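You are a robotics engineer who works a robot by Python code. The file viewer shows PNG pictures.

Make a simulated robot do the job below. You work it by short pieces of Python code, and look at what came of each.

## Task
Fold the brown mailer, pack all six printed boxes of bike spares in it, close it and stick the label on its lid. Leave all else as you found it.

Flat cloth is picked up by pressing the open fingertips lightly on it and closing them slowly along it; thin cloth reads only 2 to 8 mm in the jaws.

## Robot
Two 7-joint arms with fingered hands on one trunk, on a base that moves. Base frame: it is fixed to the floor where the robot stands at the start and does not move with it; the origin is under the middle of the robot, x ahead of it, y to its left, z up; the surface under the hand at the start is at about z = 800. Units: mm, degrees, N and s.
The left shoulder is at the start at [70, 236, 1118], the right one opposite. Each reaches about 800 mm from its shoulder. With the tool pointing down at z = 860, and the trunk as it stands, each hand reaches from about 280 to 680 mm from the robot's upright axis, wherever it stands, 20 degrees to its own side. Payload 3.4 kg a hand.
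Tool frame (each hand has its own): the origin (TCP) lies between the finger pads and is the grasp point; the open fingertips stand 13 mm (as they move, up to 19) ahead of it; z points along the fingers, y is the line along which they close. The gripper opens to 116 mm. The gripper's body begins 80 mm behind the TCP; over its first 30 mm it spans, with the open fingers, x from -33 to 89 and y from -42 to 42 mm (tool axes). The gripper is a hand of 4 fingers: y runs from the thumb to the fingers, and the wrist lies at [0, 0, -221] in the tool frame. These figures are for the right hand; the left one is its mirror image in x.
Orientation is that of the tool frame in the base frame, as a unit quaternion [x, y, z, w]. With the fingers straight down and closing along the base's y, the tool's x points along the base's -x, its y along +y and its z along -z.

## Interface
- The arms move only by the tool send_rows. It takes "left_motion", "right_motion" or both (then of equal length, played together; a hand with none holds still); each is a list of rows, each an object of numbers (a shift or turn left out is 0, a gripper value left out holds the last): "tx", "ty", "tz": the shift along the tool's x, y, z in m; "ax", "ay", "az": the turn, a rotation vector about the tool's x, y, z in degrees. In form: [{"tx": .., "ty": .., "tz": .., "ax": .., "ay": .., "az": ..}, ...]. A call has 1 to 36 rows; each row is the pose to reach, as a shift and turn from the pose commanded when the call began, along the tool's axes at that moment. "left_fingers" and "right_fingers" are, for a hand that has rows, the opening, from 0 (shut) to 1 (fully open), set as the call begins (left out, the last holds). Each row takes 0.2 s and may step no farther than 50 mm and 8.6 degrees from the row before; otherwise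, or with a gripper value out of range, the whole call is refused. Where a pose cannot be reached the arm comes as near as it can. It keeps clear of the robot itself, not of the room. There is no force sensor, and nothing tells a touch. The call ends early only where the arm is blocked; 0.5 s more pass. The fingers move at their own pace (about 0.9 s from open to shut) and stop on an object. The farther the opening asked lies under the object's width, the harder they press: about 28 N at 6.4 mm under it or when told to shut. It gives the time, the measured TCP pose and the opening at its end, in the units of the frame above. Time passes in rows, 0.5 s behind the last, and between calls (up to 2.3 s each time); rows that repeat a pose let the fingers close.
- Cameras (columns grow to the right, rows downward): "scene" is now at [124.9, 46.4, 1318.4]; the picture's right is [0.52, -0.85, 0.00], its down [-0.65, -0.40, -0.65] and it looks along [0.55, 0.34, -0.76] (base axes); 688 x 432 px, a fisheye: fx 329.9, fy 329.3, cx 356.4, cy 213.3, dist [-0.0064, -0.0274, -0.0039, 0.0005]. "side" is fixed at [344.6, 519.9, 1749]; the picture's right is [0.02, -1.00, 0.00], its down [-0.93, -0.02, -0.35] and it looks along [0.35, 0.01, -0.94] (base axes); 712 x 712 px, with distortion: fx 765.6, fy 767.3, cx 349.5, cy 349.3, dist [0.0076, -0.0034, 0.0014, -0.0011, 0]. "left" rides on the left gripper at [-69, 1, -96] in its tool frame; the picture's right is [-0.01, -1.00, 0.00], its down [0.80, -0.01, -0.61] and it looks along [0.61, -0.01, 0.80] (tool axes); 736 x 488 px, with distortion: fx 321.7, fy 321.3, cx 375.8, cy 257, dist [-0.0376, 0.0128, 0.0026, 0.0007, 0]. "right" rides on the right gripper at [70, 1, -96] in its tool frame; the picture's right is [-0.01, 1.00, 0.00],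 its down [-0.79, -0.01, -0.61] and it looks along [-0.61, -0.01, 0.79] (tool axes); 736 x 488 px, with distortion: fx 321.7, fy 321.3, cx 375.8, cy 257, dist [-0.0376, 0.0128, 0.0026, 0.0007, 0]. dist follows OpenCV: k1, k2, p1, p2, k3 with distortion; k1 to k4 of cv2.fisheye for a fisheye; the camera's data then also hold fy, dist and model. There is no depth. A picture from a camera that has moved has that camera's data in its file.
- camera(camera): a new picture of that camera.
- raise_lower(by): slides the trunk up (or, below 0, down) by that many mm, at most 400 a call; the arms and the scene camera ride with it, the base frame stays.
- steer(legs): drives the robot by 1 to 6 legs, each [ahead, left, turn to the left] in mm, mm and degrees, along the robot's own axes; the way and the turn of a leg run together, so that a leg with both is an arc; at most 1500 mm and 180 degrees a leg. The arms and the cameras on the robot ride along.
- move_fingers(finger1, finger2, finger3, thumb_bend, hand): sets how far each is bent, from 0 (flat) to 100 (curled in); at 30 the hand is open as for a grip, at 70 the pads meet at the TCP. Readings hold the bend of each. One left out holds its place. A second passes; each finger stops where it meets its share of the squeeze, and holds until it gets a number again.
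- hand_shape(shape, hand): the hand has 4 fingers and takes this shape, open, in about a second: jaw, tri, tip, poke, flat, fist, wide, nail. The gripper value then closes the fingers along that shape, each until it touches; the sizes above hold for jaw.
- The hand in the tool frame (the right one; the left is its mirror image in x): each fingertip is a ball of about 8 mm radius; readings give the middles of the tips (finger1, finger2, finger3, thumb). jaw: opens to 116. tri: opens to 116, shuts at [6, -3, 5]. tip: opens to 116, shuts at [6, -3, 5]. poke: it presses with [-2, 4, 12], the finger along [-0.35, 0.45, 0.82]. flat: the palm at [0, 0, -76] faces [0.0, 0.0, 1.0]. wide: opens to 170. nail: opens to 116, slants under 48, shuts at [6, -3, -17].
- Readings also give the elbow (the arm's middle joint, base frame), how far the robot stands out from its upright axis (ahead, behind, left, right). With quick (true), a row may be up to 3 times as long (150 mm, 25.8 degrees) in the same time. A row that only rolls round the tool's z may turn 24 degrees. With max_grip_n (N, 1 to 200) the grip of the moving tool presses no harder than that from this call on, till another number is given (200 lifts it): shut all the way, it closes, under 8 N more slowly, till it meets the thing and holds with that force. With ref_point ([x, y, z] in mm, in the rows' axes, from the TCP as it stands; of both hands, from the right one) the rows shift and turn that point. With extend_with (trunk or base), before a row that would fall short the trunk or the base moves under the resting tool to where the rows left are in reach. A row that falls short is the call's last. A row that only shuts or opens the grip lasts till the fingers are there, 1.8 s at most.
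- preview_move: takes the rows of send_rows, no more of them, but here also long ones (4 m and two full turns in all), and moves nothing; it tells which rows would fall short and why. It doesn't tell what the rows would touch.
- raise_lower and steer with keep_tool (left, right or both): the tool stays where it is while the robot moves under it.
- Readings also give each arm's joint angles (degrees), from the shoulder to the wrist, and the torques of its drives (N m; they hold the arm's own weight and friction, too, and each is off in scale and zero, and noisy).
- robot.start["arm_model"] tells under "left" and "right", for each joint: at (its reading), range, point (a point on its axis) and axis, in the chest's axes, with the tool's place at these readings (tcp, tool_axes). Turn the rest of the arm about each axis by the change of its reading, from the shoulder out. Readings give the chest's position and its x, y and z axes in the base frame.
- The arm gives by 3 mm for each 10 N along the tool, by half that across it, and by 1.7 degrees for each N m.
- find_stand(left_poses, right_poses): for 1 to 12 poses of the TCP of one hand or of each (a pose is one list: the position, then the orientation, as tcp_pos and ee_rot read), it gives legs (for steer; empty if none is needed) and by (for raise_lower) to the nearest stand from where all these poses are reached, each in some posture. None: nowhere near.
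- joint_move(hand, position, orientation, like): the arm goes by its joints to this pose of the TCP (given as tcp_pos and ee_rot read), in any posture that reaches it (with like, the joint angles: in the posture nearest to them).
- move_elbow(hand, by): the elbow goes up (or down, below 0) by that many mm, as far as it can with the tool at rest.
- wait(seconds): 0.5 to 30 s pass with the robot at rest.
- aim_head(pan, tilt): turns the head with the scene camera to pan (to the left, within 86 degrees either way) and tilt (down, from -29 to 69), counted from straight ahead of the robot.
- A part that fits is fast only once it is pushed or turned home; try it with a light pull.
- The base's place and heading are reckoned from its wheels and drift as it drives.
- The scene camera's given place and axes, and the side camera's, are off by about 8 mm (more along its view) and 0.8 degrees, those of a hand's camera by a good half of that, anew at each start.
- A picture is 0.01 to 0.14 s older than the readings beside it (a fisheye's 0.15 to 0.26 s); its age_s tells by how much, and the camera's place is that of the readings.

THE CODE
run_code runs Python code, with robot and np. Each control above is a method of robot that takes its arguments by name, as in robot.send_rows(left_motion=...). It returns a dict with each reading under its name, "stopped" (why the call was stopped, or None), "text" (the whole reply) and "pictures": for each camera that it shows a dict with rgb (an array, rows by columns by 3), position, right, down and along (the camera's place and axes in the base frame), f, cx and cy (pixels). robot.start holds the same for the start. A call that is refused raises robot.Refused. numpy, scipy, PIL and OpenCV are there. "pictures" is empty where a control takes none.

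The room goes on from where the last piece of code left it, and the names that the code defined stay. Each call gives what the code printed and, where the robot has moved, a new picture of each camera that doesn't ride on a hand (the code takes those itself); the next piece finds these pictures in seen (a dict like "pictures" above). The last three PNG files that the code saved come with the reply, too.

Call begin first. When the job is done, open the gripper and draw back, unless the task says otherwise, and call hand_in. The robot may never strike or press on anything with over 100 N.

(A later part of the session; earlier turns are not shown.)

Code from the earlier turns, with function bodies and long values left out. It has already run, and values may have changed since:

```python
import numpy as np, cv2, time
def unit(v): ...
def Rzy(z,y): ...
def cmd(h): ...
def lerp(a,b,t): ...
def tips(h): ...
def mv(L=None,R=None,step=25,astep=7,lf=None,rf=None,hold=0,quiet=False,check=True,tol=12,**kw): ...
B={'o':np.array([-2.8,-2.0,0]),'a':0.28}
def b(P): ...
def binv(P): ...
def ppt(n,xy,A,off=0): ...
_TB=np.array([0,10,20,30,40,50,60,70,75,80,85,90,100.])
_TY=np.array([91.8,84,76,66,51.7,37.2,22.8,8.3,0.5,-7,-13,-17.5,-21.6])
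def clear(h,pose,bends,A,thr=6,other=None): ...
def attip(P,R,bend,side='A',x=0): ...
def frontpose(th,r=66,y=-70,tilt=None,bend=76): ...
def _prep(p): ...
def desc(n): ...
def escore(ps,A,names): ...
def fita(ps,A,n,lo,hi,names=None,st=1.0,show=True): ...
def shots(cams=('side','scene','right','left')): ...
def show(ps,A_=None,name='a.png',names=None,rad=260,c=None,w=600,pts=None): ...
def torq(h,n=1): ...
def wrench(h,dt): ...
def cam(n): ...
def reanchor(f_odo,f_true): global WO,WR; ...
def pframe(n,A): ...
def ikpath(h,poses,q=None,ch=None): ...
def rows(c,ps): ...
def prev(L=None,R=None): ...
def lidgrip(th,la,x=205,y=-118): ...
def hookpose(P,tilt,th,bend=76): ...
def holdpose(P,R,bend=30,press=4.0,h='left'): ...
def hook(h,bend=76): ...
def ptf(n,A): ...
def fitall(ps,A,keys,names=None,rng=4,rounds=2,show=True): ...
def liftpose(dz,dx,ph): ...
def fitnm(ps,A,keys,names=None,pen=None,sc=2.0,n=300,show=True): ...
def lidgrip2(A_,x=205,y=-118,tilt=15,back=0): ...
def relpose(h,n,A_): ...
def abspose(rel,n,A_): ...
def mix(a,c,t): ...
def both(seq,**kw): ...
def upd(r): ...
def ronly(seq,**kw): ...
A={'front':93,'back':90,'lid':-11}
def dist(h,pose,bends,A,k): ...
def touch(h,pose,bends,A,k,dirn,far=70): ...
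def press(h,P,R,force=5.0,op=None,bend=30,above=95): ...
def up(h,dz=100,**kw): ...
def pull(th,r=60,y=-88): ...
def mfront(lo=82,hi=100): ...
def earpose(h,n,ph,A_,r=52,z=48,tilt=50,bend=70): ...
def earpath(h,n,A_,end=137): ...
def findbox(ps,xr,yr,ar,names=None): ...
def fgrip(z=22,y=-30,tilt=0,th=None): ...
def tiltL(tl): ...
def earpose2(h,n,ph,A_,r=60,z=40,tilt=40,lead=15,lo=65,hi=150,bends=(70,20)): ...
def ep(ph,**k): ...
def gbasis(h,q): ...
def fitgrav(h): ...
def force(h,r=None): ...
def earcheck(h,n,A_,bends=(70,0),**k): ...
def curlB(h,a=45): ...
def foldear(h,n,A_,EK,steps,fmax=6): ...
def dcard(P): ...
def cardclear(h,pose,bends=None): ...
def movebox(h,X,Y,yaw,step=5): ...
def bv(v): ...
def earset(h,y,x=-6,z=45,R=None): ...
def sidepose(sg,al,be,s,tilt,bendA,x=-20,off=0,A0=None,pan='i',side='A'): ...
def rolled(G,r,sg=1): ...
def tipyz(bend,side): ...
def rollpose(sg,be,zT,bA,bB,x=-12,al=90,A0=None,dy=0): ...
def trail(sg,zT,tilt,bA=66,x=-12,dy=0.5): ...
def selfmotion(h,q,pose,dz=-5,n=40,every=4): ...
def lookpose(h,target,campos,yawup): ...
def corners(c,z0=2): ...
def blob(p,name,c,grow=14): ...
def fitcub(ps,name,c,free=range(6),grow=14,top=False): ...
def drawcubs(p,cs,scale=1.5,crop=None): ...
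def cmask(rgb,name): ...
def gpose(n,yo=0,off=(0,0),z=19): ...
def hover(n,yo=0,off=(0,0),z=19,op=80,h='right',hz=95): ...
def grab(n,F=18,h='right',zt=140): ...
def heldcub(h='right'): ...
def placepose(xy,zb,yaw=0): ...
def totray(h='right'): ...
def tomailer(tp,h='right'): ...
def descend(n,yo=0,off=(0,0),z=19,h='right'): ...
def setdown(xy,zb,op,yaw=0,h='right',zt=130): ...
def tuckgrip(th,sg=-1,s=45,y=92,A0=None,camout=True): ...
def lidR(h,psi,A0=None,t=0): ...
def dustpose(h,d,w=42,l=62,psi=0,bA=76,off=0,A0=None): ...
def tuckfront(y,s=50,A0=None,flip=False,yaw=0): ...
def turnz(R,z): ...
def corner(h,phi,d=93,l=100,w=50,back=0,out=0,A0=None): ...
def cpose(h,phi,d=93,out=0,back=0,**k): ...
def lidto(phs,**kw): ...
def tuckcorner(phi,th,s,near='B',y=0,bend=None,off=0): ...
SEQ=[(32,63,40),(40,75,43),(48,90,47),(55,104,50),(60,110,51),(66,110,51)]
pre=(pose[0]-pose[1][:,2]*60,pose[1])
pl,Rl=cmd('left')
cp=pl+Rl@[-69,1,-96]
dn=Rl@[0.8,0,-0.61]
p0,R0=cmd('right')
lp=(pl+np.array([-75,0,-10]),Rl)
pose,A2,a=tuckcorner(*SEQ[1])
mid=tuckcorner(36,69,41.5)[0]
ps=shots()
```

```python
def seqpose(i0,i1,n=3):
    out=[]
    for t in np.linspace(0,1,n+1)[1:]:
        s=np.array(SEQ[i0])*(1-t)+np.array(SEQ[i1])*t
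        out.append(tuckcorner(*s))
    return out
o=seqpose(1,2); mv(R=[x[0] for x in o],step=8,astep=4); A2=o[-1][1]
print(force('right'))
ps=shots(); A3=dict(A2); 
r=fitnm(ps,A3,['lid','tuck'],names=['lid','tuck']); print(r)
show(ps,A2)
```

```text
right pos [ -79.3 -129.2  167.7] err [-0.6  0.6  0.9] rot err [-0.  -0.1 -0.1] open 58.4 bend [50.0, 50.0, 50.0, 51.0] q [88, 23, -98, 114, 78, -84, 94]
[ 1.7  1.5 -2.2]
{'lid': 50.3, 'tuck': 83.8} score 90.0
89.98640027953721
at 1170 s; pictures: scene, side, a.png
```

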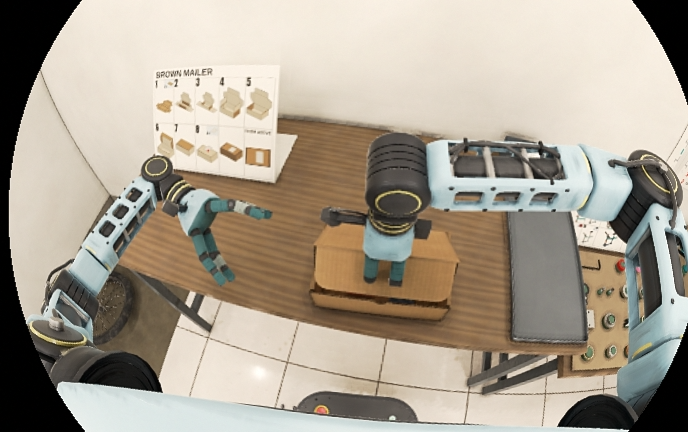

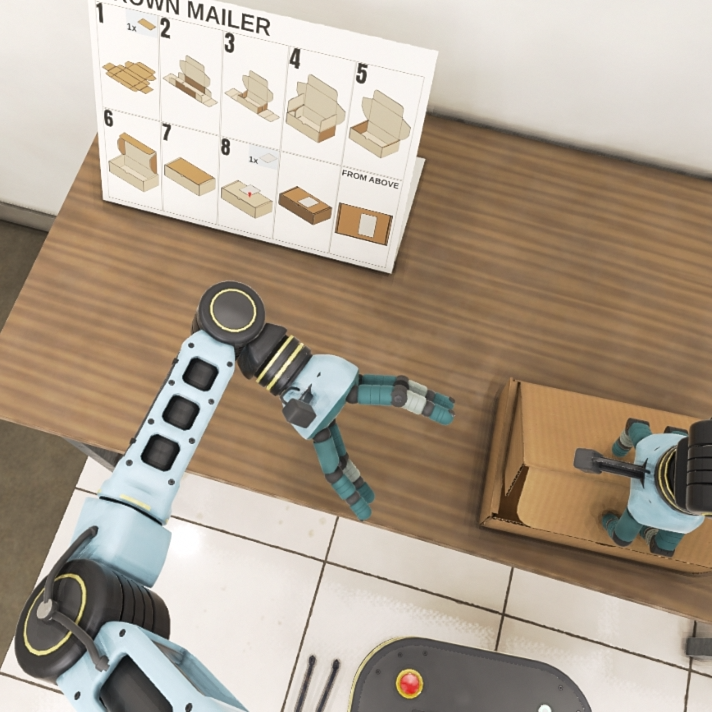

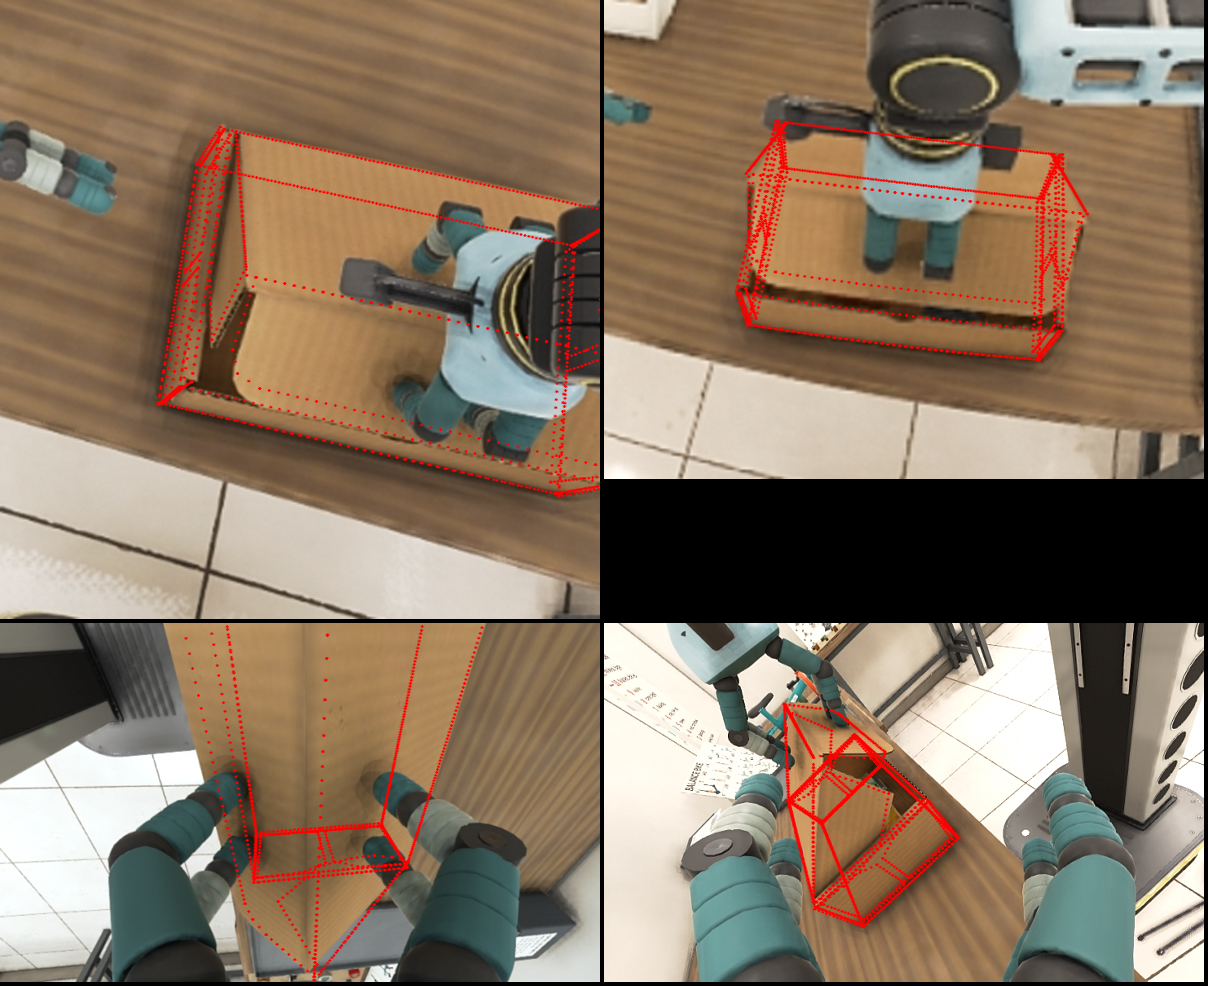

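```python
print(A3['lid'],A3['tuck'])
def contacts(A_):
    T=tips('right'); out=[]
    for n,idx,x0 in (('lid',[0,1],319),('tuck',[2,3],319)):
        F=pframe(n,A_); O=ppt(n,[319,0],A_)[0]
        out.append(((T[idx]-O)@F))
    return out
print(contacts(A3))
def tuckfix(phi,th,s,a,y=0,off=0):
    A2={**A,'lid':phi,'tuck':th}
    L=ppt('tuck',[319+s,y],A2,off=-9.4-off)[0]; T=ppt('lid',[319-a,y],A2,off=-9.4-off)[0]
    gap=np.linalg.norm(T-L); bend=np.interp(-gap/2,-_TY,_TB); u=unit(T-L)
    yv=pframe('lid',A2)[:,1]; z=np.cross(u,yv); z=z if z[2]<0 else -z
    R=Rzy(z,u); return attip(L,R,bend,'B'),A2,bend,gap
for ph,th in ((50,84),(52,95),(54,104),(58,110),(66,110)):
    pose,A2,bend,gap=tuckfix(ph,th,45,36)
    print(ph,th,binv(pose[0]),pose[1][:,2],round(bend,1),round(gap,1),binv(ppt('tuck',[319+70.5,0],A2)[0]),clear('right',pose,(bend,bend),A2))
```

```text
50.27375030517578 83.80126571655273
[array([[-37.84,  20.04, -15.39],
       [-37.46, -18.16, -15.15]]), array([[ 40.79, -17.79,  -7.53],
       [ 40.85,  20.01,  -7.55]])]
50 84 [-43.39   0.   166.25] [ 0.12  0.01 -0.99] 50.5 73.0 [-90.9   -0.   132.57] ['lid:t0 0', 'tuck:t2 0']
52 95 [-44.08   0.   158.34] [ 0.26  0.02 -0.97] 51.9 68.9 [-82.09   0.   118.1 ] ['lid:t0 0', 'tuck:t2 0']
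54 104 [-44.36   0.   151.51] [ 0.38  0.03 -0.93] 53.2 65.1 [-73.45  -0.   107.42] ['lid:t0 -0', 'tuck:t3 0']
58 110 [-47.23   0.   141.32] [ 0.49  0.04 -0.87] 54.2 62.3 [-67.92  -0.    94.62] ['lid:t0 0', 'tuck:t2 0']
66 110 [-54.62   0.   122.79] [ 0.61  0.05 -0.79] 54.2 62.3 [-68.61   0.    73.67] ['lid:t0 -0', 'tuck:t2 -0']
at 1170 s; pictures: none, as the robot has not moved
```

```python
S0,A0_=42,38
for ph,th in ((50,85),(51,90),(52,96),(54,104),(57,110),(66,110)):
    pose,A2,bend,gap=tuckfix(ph,th,S0,A0_)
    print(ph,th,binv(pose[0]),pose[1][:,2],round(bend,1),round(gap,1),binv(ppt('tuck',[319+70.5,0],A2)[0]),clear('right',pose,(bend,bend),A2))
print(binv(cmd('right')[0]))
def tstep(ph,th,s=None,a=None):
    global A2
    pose,A2,bend,gap=tuckfix(ph,th,s or S0,a or A0_)
    mv(R=pose,step=5,astep=3,rf=(gap-16)/116)
tstep(50.3,86); tstep(51,91); tstep(52,96)
print(force('right'))
ps=shots(); A3=dict(A2); 
r=fitnm(ps,A3,['lid','tuck'],names=['lid','tuck']); print(contacts(A3))
show(ps,A3)
```

```text
50 85 [-41.17   0.   166.35] [ 0.08  0.01 -1.  ] 50.9 71.7 [-90.04  -0.   131.7 ] ['lid:t0 -0', 'tuck:t2 0']
51 90 [-41.8   -0.   162.65] [ 0.14  0.01 -0.99] 51.6 69.9 [-86.33   0.   124.61] ['lid:t0 -0', 'tuck:t2 0']
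52 96 [-41.99  -0.   158.76] [ 0.22  0.02 -0.98] 52.4 67.6 [-81.06   0.   117.44] ['lid:t0 0', 'tuck:t2 -0']
54 104 [-42.71  -0.   152.42] [ 0.32  0.02 -0.95] 53.6 64.1 [-73.45  -0.   107.42] ['lid:t0 -0', 'tuck:t2 0']
57 110 [-44.66  -0.   144.62] [ 0.42  0.03 -0.91] 54.5 61.4 [-67.63   0.    97.23] ['lid:t1 -0', 'tuck:t3 0']
66 110 [-53.34  -0.   124.07] [ 0.56  0.04 -0.83] 54.5 61.4 [-68.61   0.    73.67] ['lid:t0 0', 'tuck:t2 0']
[-38.7    0.   166.78]
right pos [ -80.7 -130.2  165.8] err [ 0.7 -0.2  0.4] rot err [ 0.3 -0.1  0. ] open 47.0 bend [55.0, 55.0, 54.0, 53.0] q [88, 23, -97, 113, 79, -84, 93]
right pos [ -82.1 -129.8  164.2] err [-0.5  0.3  1.9] rot err [0.2 0.2 0. ] open 52.0 bend [53.0, 53.0, 52.0, 51.0] q [88, 23, -98, 116, 76, -83, 96]
right pos [ -81.5 -129.8  159.2] err [0.5 0.3 0.4] rot err [-0.1  0.2 -0. ] open 51.3 bend [54.0, 54.0, 52.0, 51.0] q [88, 23, -100, 118, 71, -83, 99]
[ 3.5  0.5 -3.7]
{'lid': 53.4, 'tuck': 89.0} score 94.9
[array([[-36.54,  19.73, -11.92],
       [-36.11, -18.67, -12.3 ]]), array([[ 37.82, -18.57,  -5.54],
       [ 37.56,  19.63,  -6.  ]])]
at 1172 s; pictures: scene, side, a.png
```

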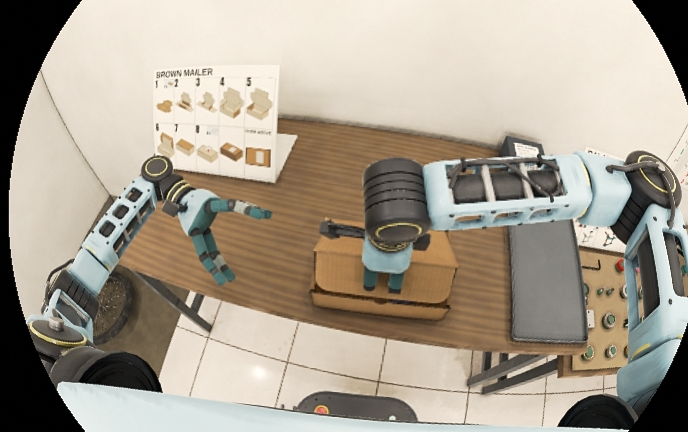

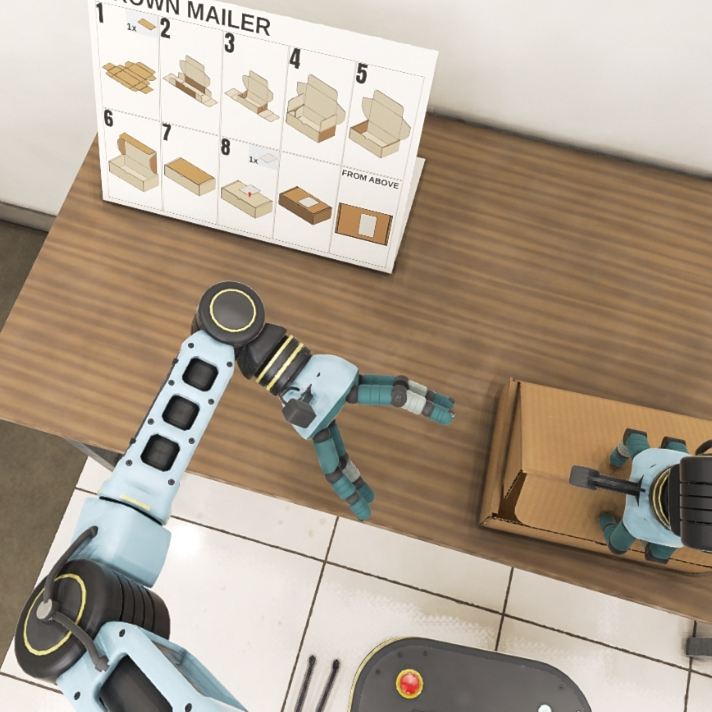

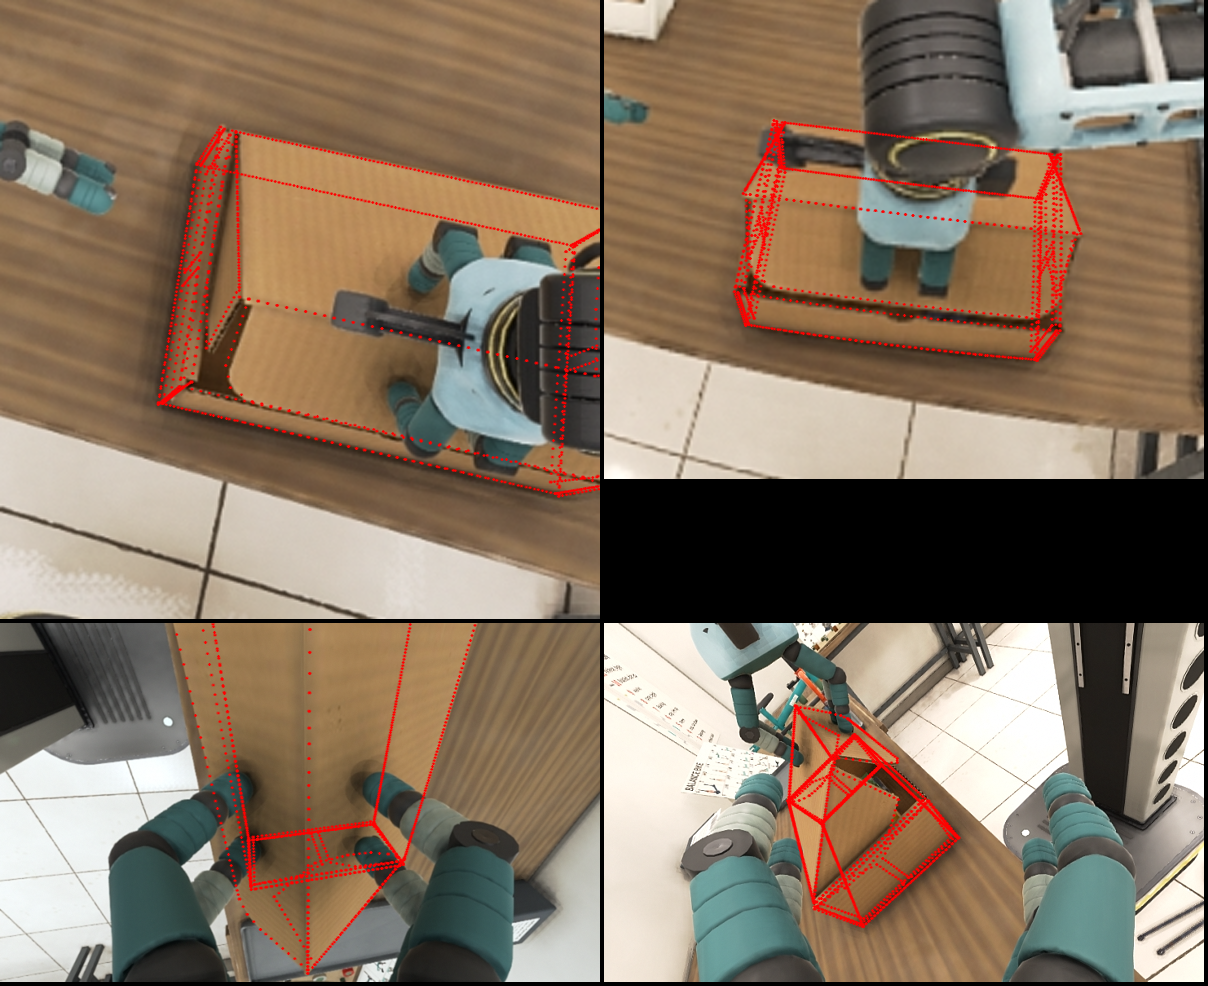

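```python
show(ps,A3,names=['lid','tuck','front'],rad=110,c=b([-65,60,130]),w=700)
```

```text
at 1172 s; pictures: a.png
```

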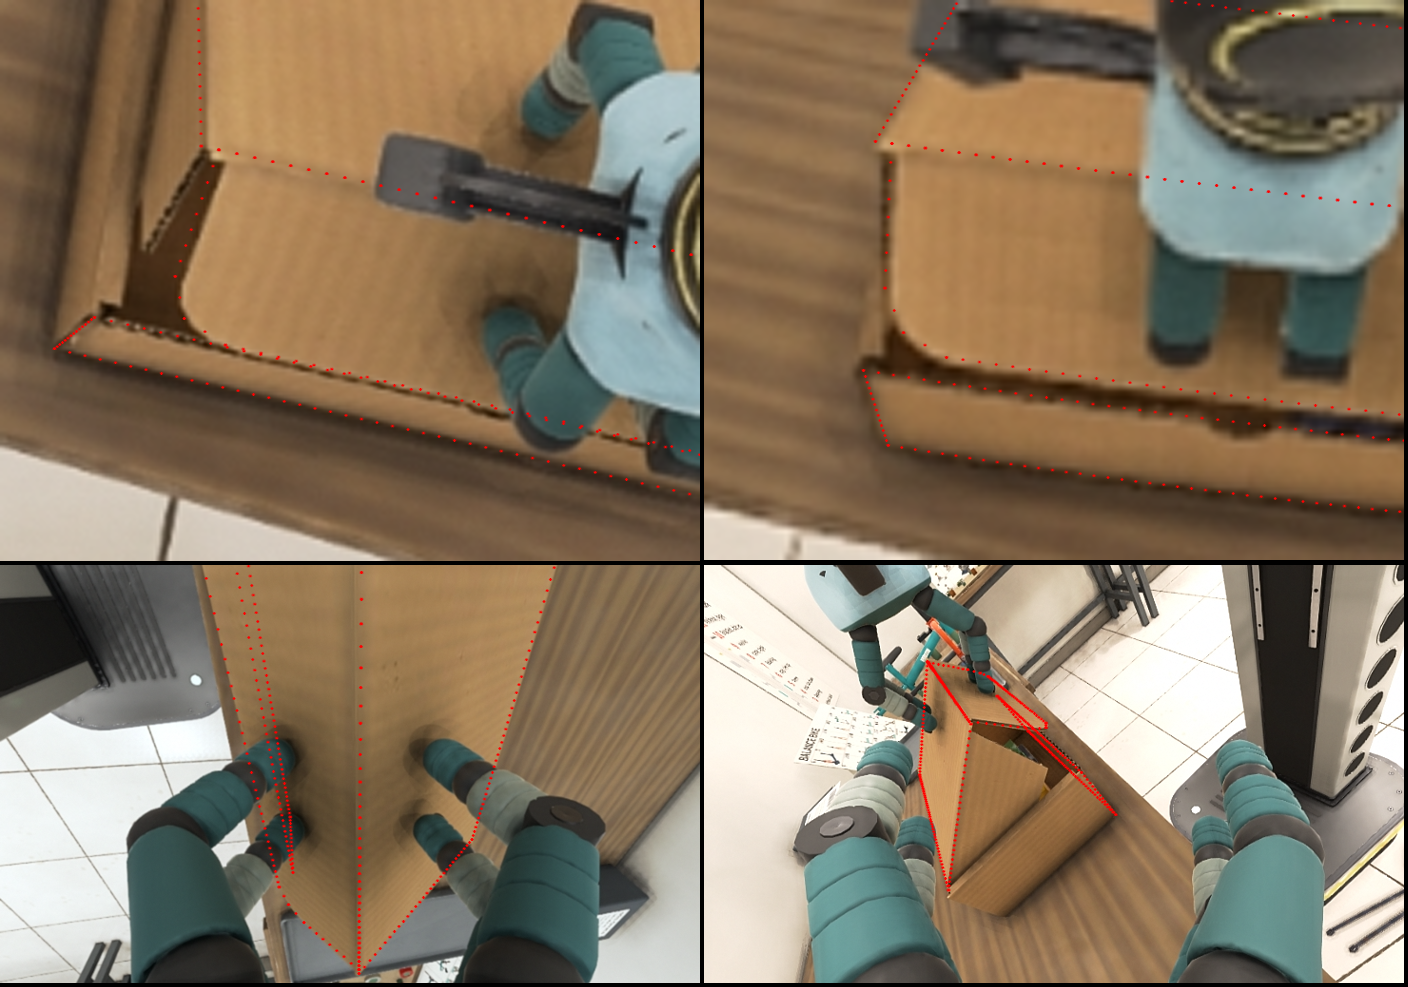

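```python
S0,A0_=38.5,36.5
for ph,th in ((53.4,89),(53.5,98),(54,106),(57,110),(66,110)):
    pose,A2,bend,gap=tuckfix(ph,th,S0,A0_,off=-3.6)
    print(ph,th,binv(pose[0]),pose[1][:,2],round(bend,1),round(gap,1),binv(ppt('tuck',[319+70.5,0],A2)[0]),clear('right',pose,(bend,bend),A2))
print(binv(cmd('right')[0]),cmd('right')[1][:,2])
def tstep(ph,th,f=True):
    global A2
    pose,A2,bend,gap=tuckfix(ph,th,S0,A0_,off=-3.6)
    mv(R=pose,step=3,astep=3,rf=(gap-16)/116 if f else None)
tstep(53.5,96)
print(force('right'))
ps=shots(); A3=dict(A2); 
r=fitnm(ps,A3,['lid','tuck'],names=['lid','tuck']); print(contacts(A3))
show(ps,A3,names=['lid','tuck','front','back'],rad=150,c=b([-25,60,110]),w=700)
```

```text
53.4 89 [-44.48  -0.   157.01] [ 0.16  0.01 -0.99] 54.4 61.6 [-89.06  -0.   118.29] ['lid:t0 -4', 'tuck:t2 -4']
53.5 98 [-42.73  -0.   154.67] [ 0.24  0.02 -0.97] 55.7 58.0 [-79.86  -0.   111.96] ['lid:t0 -4', 'tuck:t2 -4']
54 106 [-41.45  -0.   152.02] [ 0.32  0.02 -0.95] 56.9 54.4 [-71.16   0.   106.54] ['lid:t0 -4', 'tuck:t2 -4']
57 110 [-44.02  -0.   144.87] [ 0.4   0.03 -0.92] 57.6 52.5 [-67.63   0.    97.23] ['lid:t1 -4', 'tuck:t3 -4']
66 110 [-52.74   0.   124.41] [ 0.54  0.04 -0.84] 57.6 52.5 [-68.61   0.    73.67] ['lid:t0 -4', 'tuck:t2 -4']
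[-41.99  -0.   158.76] [ 0.22  0.02 -0.98]
right pos [ -83.5 -129.4  154.4] err [-0.4  0.7 -0.7] rot err [-0.  -0.2 -0.1] open 42.7 bend [57.0, 57.0, 56.0, 54.0] q [88, 23, -100, 118, 70, -83, 100]
[ 1.3  0.3 -3.8]
{'lid': 53.9, 'tuck': 95.3} score 72.8
[array([[-34.69,  19.2 ,  -4.75],
       [-33.77, -18.6 ,  -4.8 ]]), array([[ 36.67, -18.3 ,  -6.08],
       [ 37.14,  19.9 ,  -6.24]])]
at 1173 s; pictures: scene, side, a.png
```

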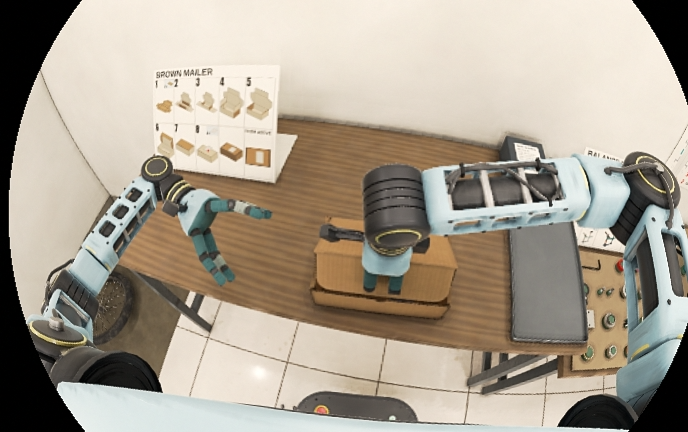

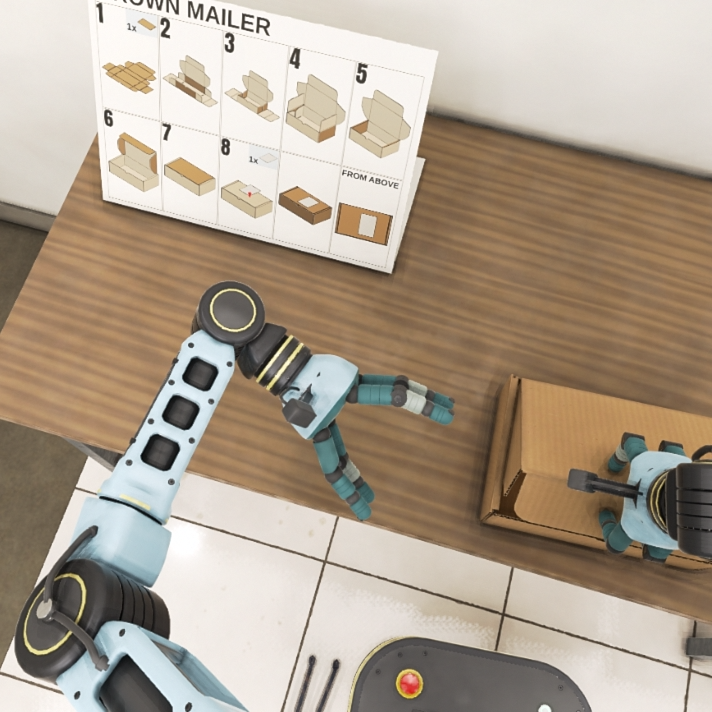

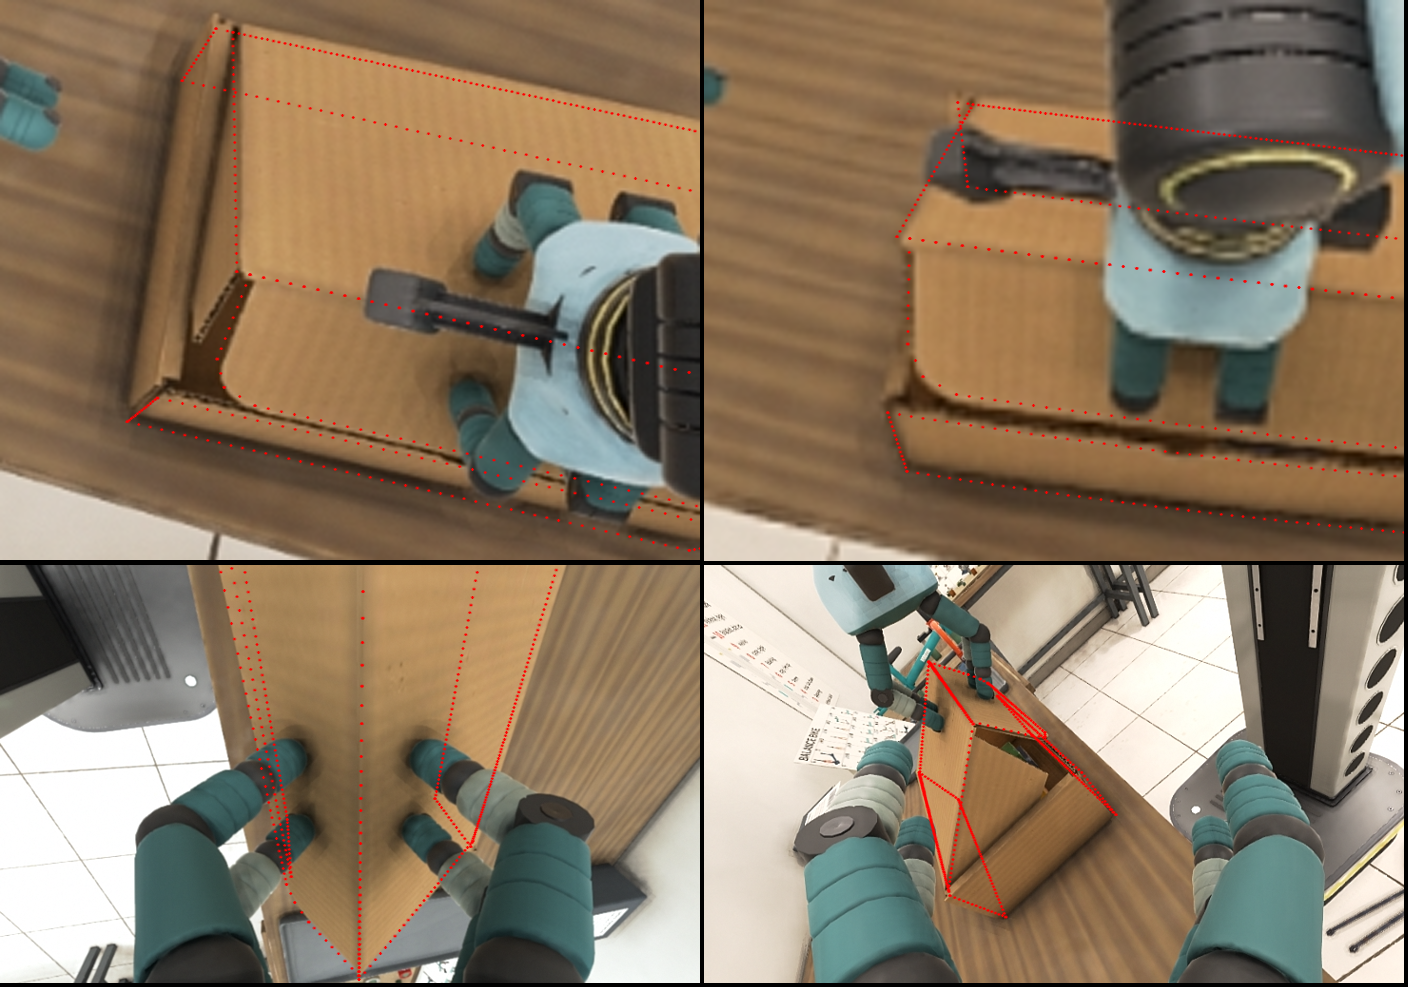

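```python
import types
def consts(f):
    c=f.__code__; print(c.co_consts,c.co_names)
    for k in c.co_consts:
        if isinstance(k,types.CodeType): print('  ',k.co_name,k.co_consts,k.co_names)
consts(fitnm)
```

```text
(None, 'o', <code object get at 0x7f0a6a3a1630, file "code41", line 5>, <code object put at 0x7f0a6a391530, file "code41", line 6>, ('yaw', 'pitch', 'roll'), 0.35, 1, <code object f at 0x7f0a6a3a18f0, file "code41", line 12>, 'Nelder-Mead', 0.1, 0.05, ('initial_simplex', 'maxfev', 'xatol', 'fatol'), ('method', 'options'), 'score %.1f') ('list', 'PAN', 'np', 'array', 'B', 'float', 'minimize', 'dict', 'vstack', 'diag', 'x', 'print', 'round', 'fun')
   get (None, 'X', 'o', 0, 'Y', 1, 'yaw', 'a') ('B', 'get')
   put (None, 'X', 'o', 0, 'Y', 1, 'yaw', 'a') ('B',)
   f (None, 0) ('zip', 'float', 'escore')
at 1173 s; pictures: none, as the robot has not moved
```

```python
def refit(A_,keys=('X','Y','yaw','lid','tuck'),names=('lid','tuck','front','back','sL','sR'),c=(-25,60,110),rad=150):
    global ps
    ps=shots(); r=fitnm(ps,A_,list(keys),names=list(names)); print(B, contacts(A_))
    print('tuck tip',binv(ppt('tuck',[319+70.5,0],A_)[0]))
    show(ps,A_,names=['lid','tuck','front','back'],rad=rad,c=b(list(c)),w=700)
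B['o'][0]+=3
refit(A3)
```

```text
{'X': -35.1, 'Y': -129.0, 'yaw': 4.7, 'lid': 55.8, 'tuck': 91.4} score 193.4
{'o': array([ -35.11, -128.96,    0.  ]), 'a': 4.651966818228214} [array([[-31.02,  21.79,  -6.18],
       [-29.97, -16.01,  -6.17]]), array([[ 34.29, -15.49,  -8.64],
       [ 34.68,  22.71,  -8.65]])]
tuck tip [-88.12  -0.   109.49]
at 1173 s; pictures: a.png
```

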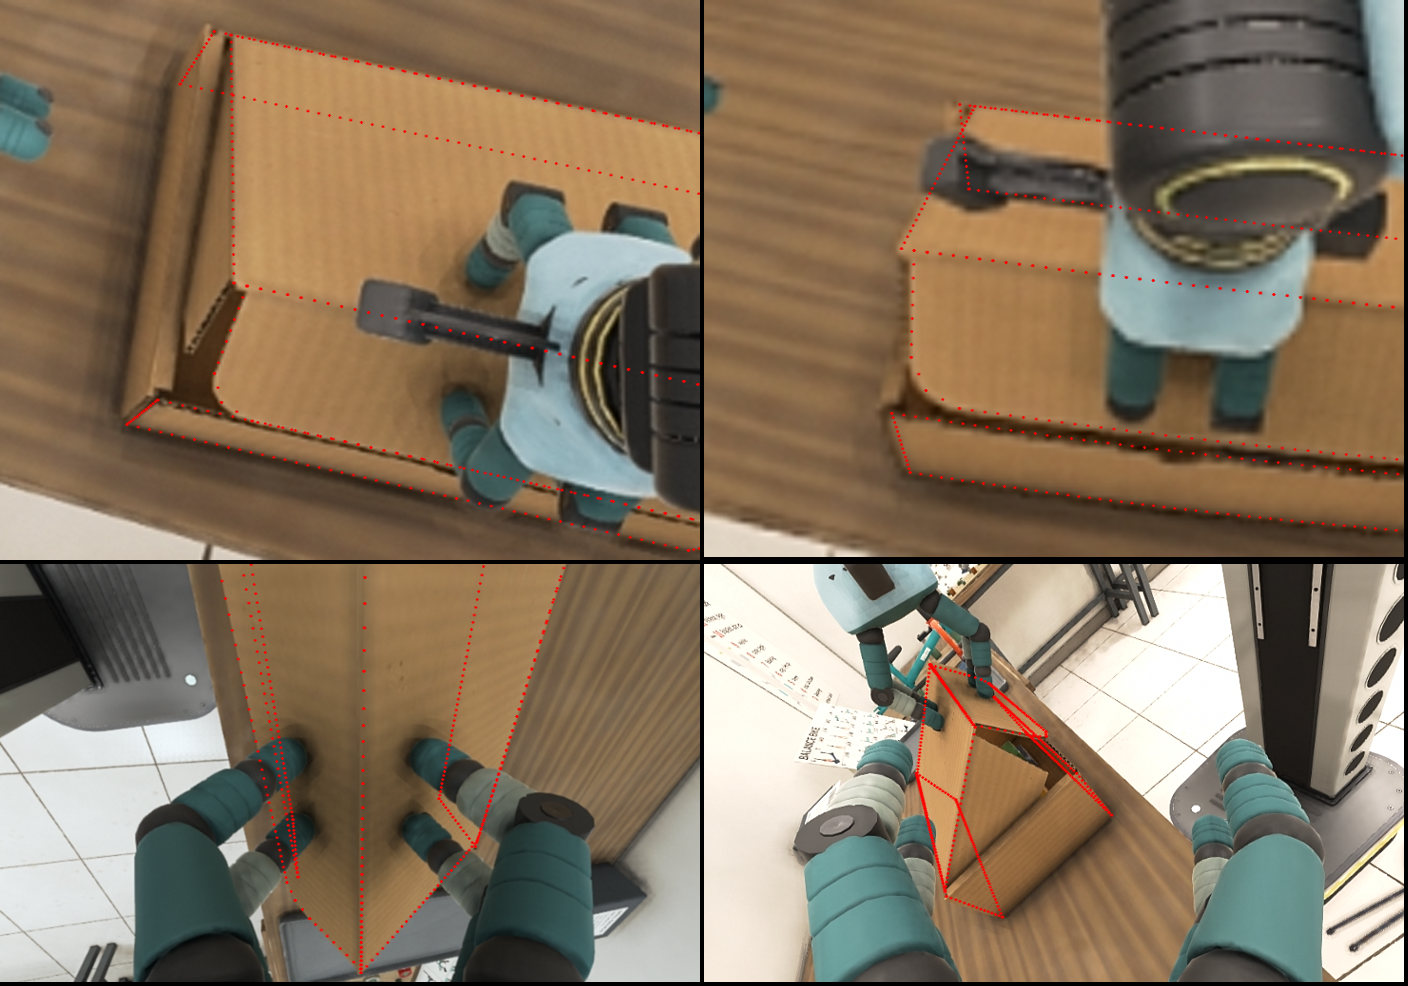

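```python
S0,A0_=54,50
pose,A2,bend,gap=tuckfix(50,75,42,40,off=0); print(gap)
mv(R=pose,step=4,astep=3,rf=(gap-16)/116)
pose,A2,bend,gap=tuckfix(34,62,54,50,off=12); print(gap)
mv(R=pose,step=8,astep=4,rf=0.8)
A3={**A,'lid':36,'tuck':62}
ps=shots(); print(fita(ps,A3,'lid',25,55,names=['lid']))
refit(A3,c=(-25,60,130),rad=190)
```

```text
76.50937683513816
right pos [ -76.3 -132.6  170.8] err [ 0.2 -0.3  1.7] rot err [ 0.1 -0.1  0.3] open 50.0 bend [55.0, 55.0, 52.0, 51.0] q [86, 23, -94, 107, 86, -86, 86]
111.20811288116802
right pos [ -43.6 -129.6  207.9] err [ 1.8  0.2 -0.8] rot err [ 0.  -0.2 -0.1] open 93.2 bend [39.0, 38.0, 38.0, 38.0] q [86, 15, -89, 78, 108, -99, 66]
lid [(47.0, 18.1), (35.0, -1.8)]
47.0
{'X': -34.7, 'Y': -130.6, 'yaw': 4.3, 'lid': 48.1, 'tuck': 64.4} score 176.0
{'o': array([ -34.66, -130.59,    0.  ]), 'a': 4.332120465321438} [array([[-59.04,  20.3 , -47.35],
       [-58.9 , -17.5 , -47.25]]), array([[  7.02, -17.9 , -46.07],
       [  8.22,  20.3 , -45.66]])]
tuck tip [-101.8     0.    158.75]
at 1177 s; pictures: scene, side, a.png
```

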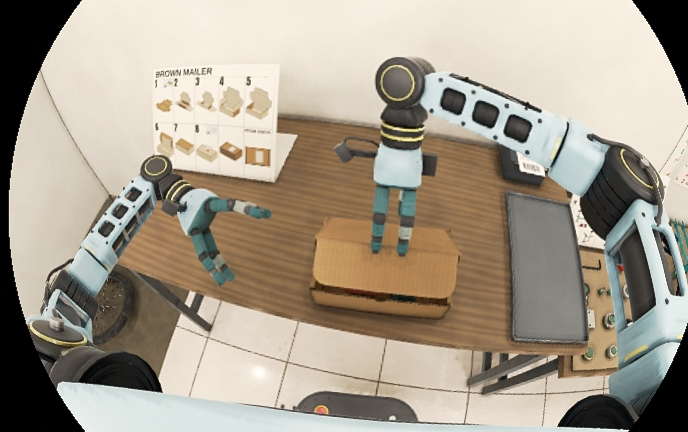

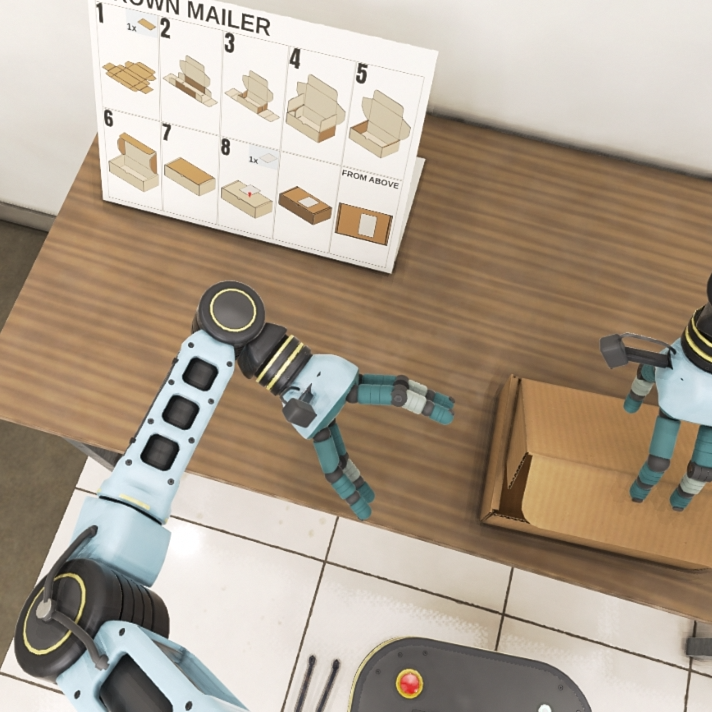

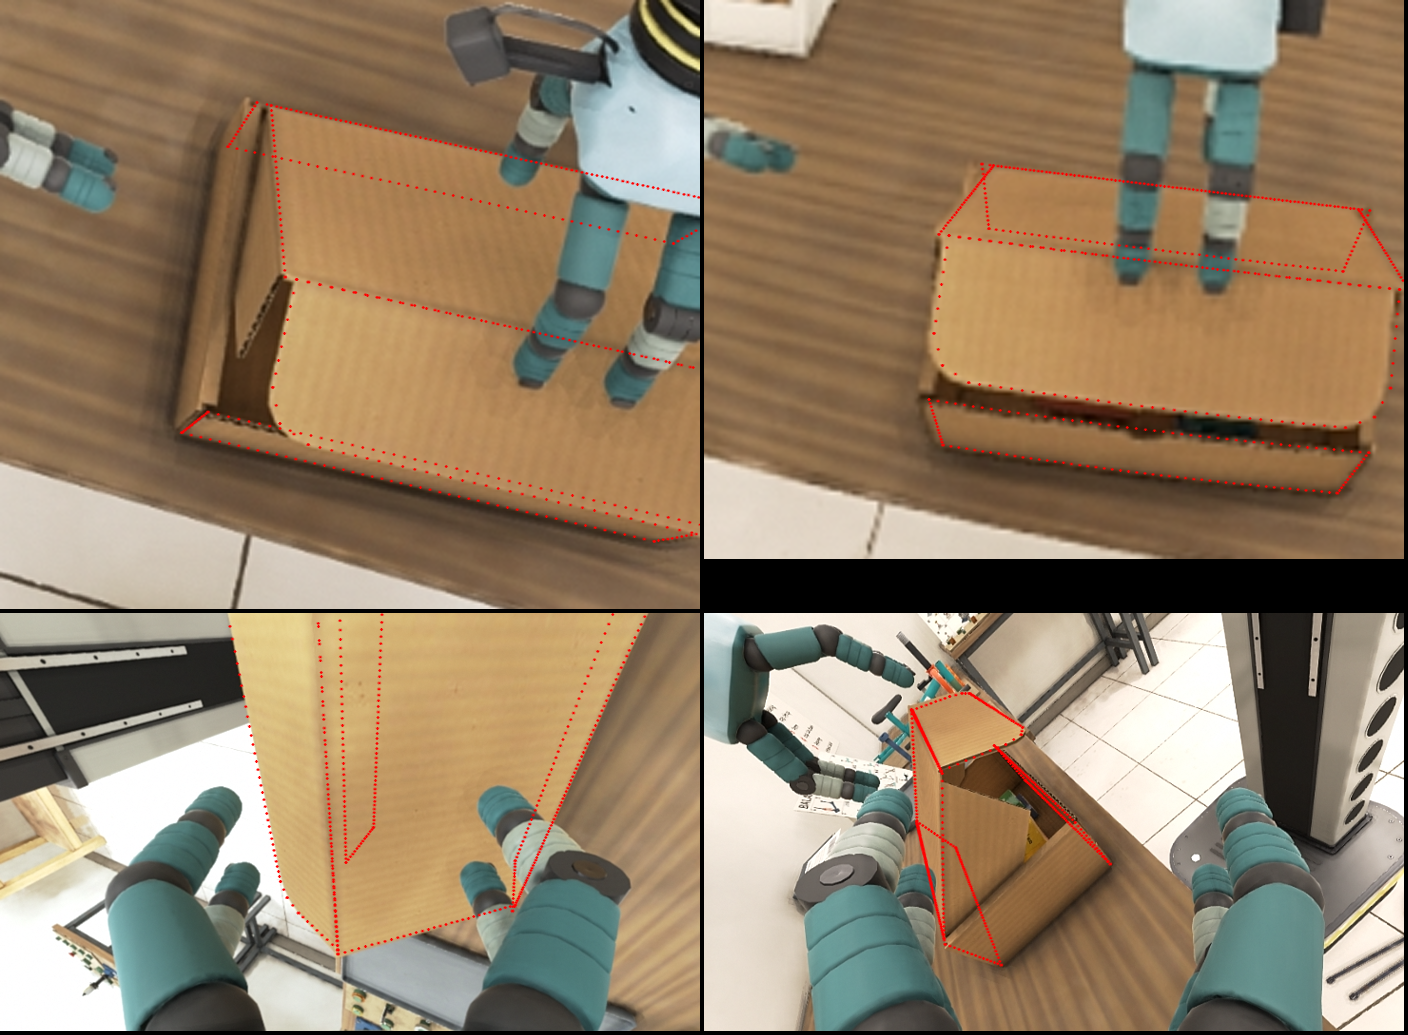

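```python
S0,A0_=56,50
def tuckfix2(phi,th,s,a,on=9.0,of=9.4,y=0):
    A2={**A,'lid':phi,'tuck':th}
    L=ppt('tuck',[319+s,y],A2,off=-on)[0]; T=ppt('lid',[319-a,y],A2,off=-of)[0]
    gap=np.linalg.norm(T-L); bend=np.interp(-gap/2,-_TY,_TB); u=unit(T-L)
    yv=pframe('lid',A2)[:,1]; z=np.cross(u,yv); z=z if z[2]<0 else -z
    R=Rzy(z,u); return attip(L,R,bend,'B'),A2,bend,gap
B['o'][1]=-129
SQ=[(48,64),(49,74),(50,83),(51.5,92),(53,100),(55,108),(60,109),(64.5,109)]
for ph,th in SQ:
    pose,A2,bend,gap=tuckfix2(ph,th,S0,A0_)
    print(ph,th,binv(pose[0]),pose[1][:,2],round(bend,1),round(gap,1),binv(ppt('tuck',[319+70.5,0],A2)[0]),clear('right',pose,(bend,bend),A2))
ikpath('right',[tuckfix2(ph,th,S0,A0_)[0] for ph,th in SQ])
pose,A2,bend,gap=tuckfix2(48,64,S0,A0_)
pre=(pose[0]-pose[1][:,2]*25,pose[1])
p0,R0=cmd('right')
print([clear('right',lerp((p0+[0,0,15],R0),pre,t),(bend,bend),A2) for t in np.linspace(0,1,6)])
```

```text
48 64 [-41.75  -0.   171.09] [-0.14 -0.01 -0.99] 41.3 99.7 [-101.89    0.    159.34] ['lid:t1 -0', 'tuck:t2 -0']
49 74 [-42.2    0.   164.28] [-0.03 -0.   -1.  ] 42.6 95.8 [-97.5   -0.   145.27] ['lid:t0 -0', 'tuck:t2 -0']
50 83 [-41.91  -0.   158.22] [ 0.07  0.01 -1.  ] 44.0 91.7 [-91.75   0.   133.47] ['lid:t0 -0', 'tuck:t2 -0']
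51.5 92 [-41.5    0.   151.48] [ 0.18  0.01 -0.98] 45.7 87.0 [-84.77   0.   121.65] ['lid:t0 0', 'tuck:t2 -0']
53 100 [-40.7   -0.   145.59] [ 0.28  0.02 -0.96] 47.3 82.4 [-77.4   -0.   112.21] ['lid:t0 -0', 'tuck:t3 -0']
55 108 [-39.88  -0.   139.16] [ 0.39  0.03 -0.92] 49.0 77.4 [-69.27  -0.   103.11] ['lid:t0 0', 'tuck:t3 -0']
60 109 [-44.22   0.   128.15] [ 0.47  0.04 -0.88] 49.2 76.7 [-69.58  -0.    89.62] ['lid:t0 -0', 'tuck:t3 -0']
64.5 109 [-47.68   0.   118.13] [ 0.54  0.04 -0.84] 49.2 76.7 [-69.93   0.    77.73] ['lid:t0 -0', 'tuck:t3 -0']
   q [87, 22, -95, 101, 94, -86, 81] m 29 err 0.0 0.0 elbow [ -95. -429.  422.] wrist [ -45. -130.  390.]
   q [89, 23, -98, 107, 88, -83, 86] m 32 err 0.0 0.0 elbow [ -96. -433.  427.] wrist [ -70. -132.  386.]
   q [88, 23, -99, 111, 81, -82, 91] m 33 err 0.0 0.0 elbow [ -96. -435.  425.] wrist [ -92. -133.  379.]
   q [88, 23, -100, 115, 73, -82, 96] m 29 err 0.0 0.0 elbow [ -96. -435.  420.] wrist [-116. -135.  369.]
   q [86, 23, -101, 119, 64, -84, 101] m 25 err 0.0 0.0 elbow [ -97. -434.  412.] wrist [-137. -137.  358.]
   q [83, 22, -102, 121, 54, -86, 105] m 23 err 0.0 0.0 elbow [ -98. -432.  399.] wrist [-160. -138.  343.]
   q [79, 22, -104, 124, 44, -90, 109] m 20 err 0.0 0.0 elbow [-101. -429.  378.] wrist [-183. -140.  323.]
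   q [73, 21, -104, 125, 34, -94, 109] m 19 err 0.0 0.0 elbow [-108. -428.  352.] wrist [-202. -142.  304.]
[[], [], [], [], [], []]
at 1177 s; pictures: none, as the robot has not moved
```

```python
def tstep(ph,th,f=True,**kw):
    global A2
    pose,A2,bend,gap=tuckfix2(ph,th,S0,A0_,**kw)
    mv(R=pose,step=4,astep=4,rf=(gap-16)/116 if f else None); print(force('right'))
mv(R=[(p0+[0,0,15],R0),pre],rf=(gap-16)/116)
mv(R=pose,step=8)
for s in SQ[1:4]: tstep(*s)
A3=dict(A2); refit(A3)
```

```text
right pos [ -71.4 -132.1  196.2] err [ 1.4 -0.2  0.4] rot err [ 0.1 -0.2  0.1] open 84.4 bend [42.0, 41.0, 41.0, 41.0] q [86, 22, -91, 102, 94, -89, 81]
right pos [ -75.5 -132.8  171.1] err [ 0.8 -0.6  0. ] rot err [ 0.  -0.   0.1] open 84.4 bend [41.0, 41.0, 41.0, 41.0] q [84, 22, -93, 102, 91, -87, 81]
right pos [ -76.  -132.3  165.4] err [ 0.7 -0.1  1.1] rot err [-0.1 -0.2  0. ] open 63.6 bend [48.0, 49.0, 48.0, 48.0] q [85, 23, -95, 107, 85, -85, 86]
[ 0.1  0.1 -1.1]
right pos [ -75.2 -133.1  158.9] err [ 1.3 -1.   0.7] rot err [-0. -0.  0.] open 76.3 bend [45.0, 45.0, 44.0, 43.0] q [85, 24, -97, 111, 78, -83, 91]
[ 0.8 -0.2 -0.9]
right pos [ -74.7 -133.1  152.5] err [ 1.3 -1.   1. ] rot err [-0.  -0.   0.1] open 54.9 bend [52.0, 52.0, 51.0, 50.0] q [85, 24, -99, 115, 70, -83, 96]
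[ 0.  -0.5 -1.2]
{'X': -34.8, 'Y': -129.1, 'yaw': 4.4, 'lid': 53.2, 'tuck': 92.1} score 199.0
{'o': array([ -34.75, -129.1 ,    0.  ]), 'a': 4.427866814357126} [array([[-42.84,  17.98,  -7.44],
       [-43.74, -19.42,  -7.42]]), array([[ 43.98, -19.41,  -5.49],
       [ 42.87,  17.89,  -5.89]])]
tuck tip [-85.88  -0.   116.61]
at 1183 s; pictures: scene, side, a.png
```

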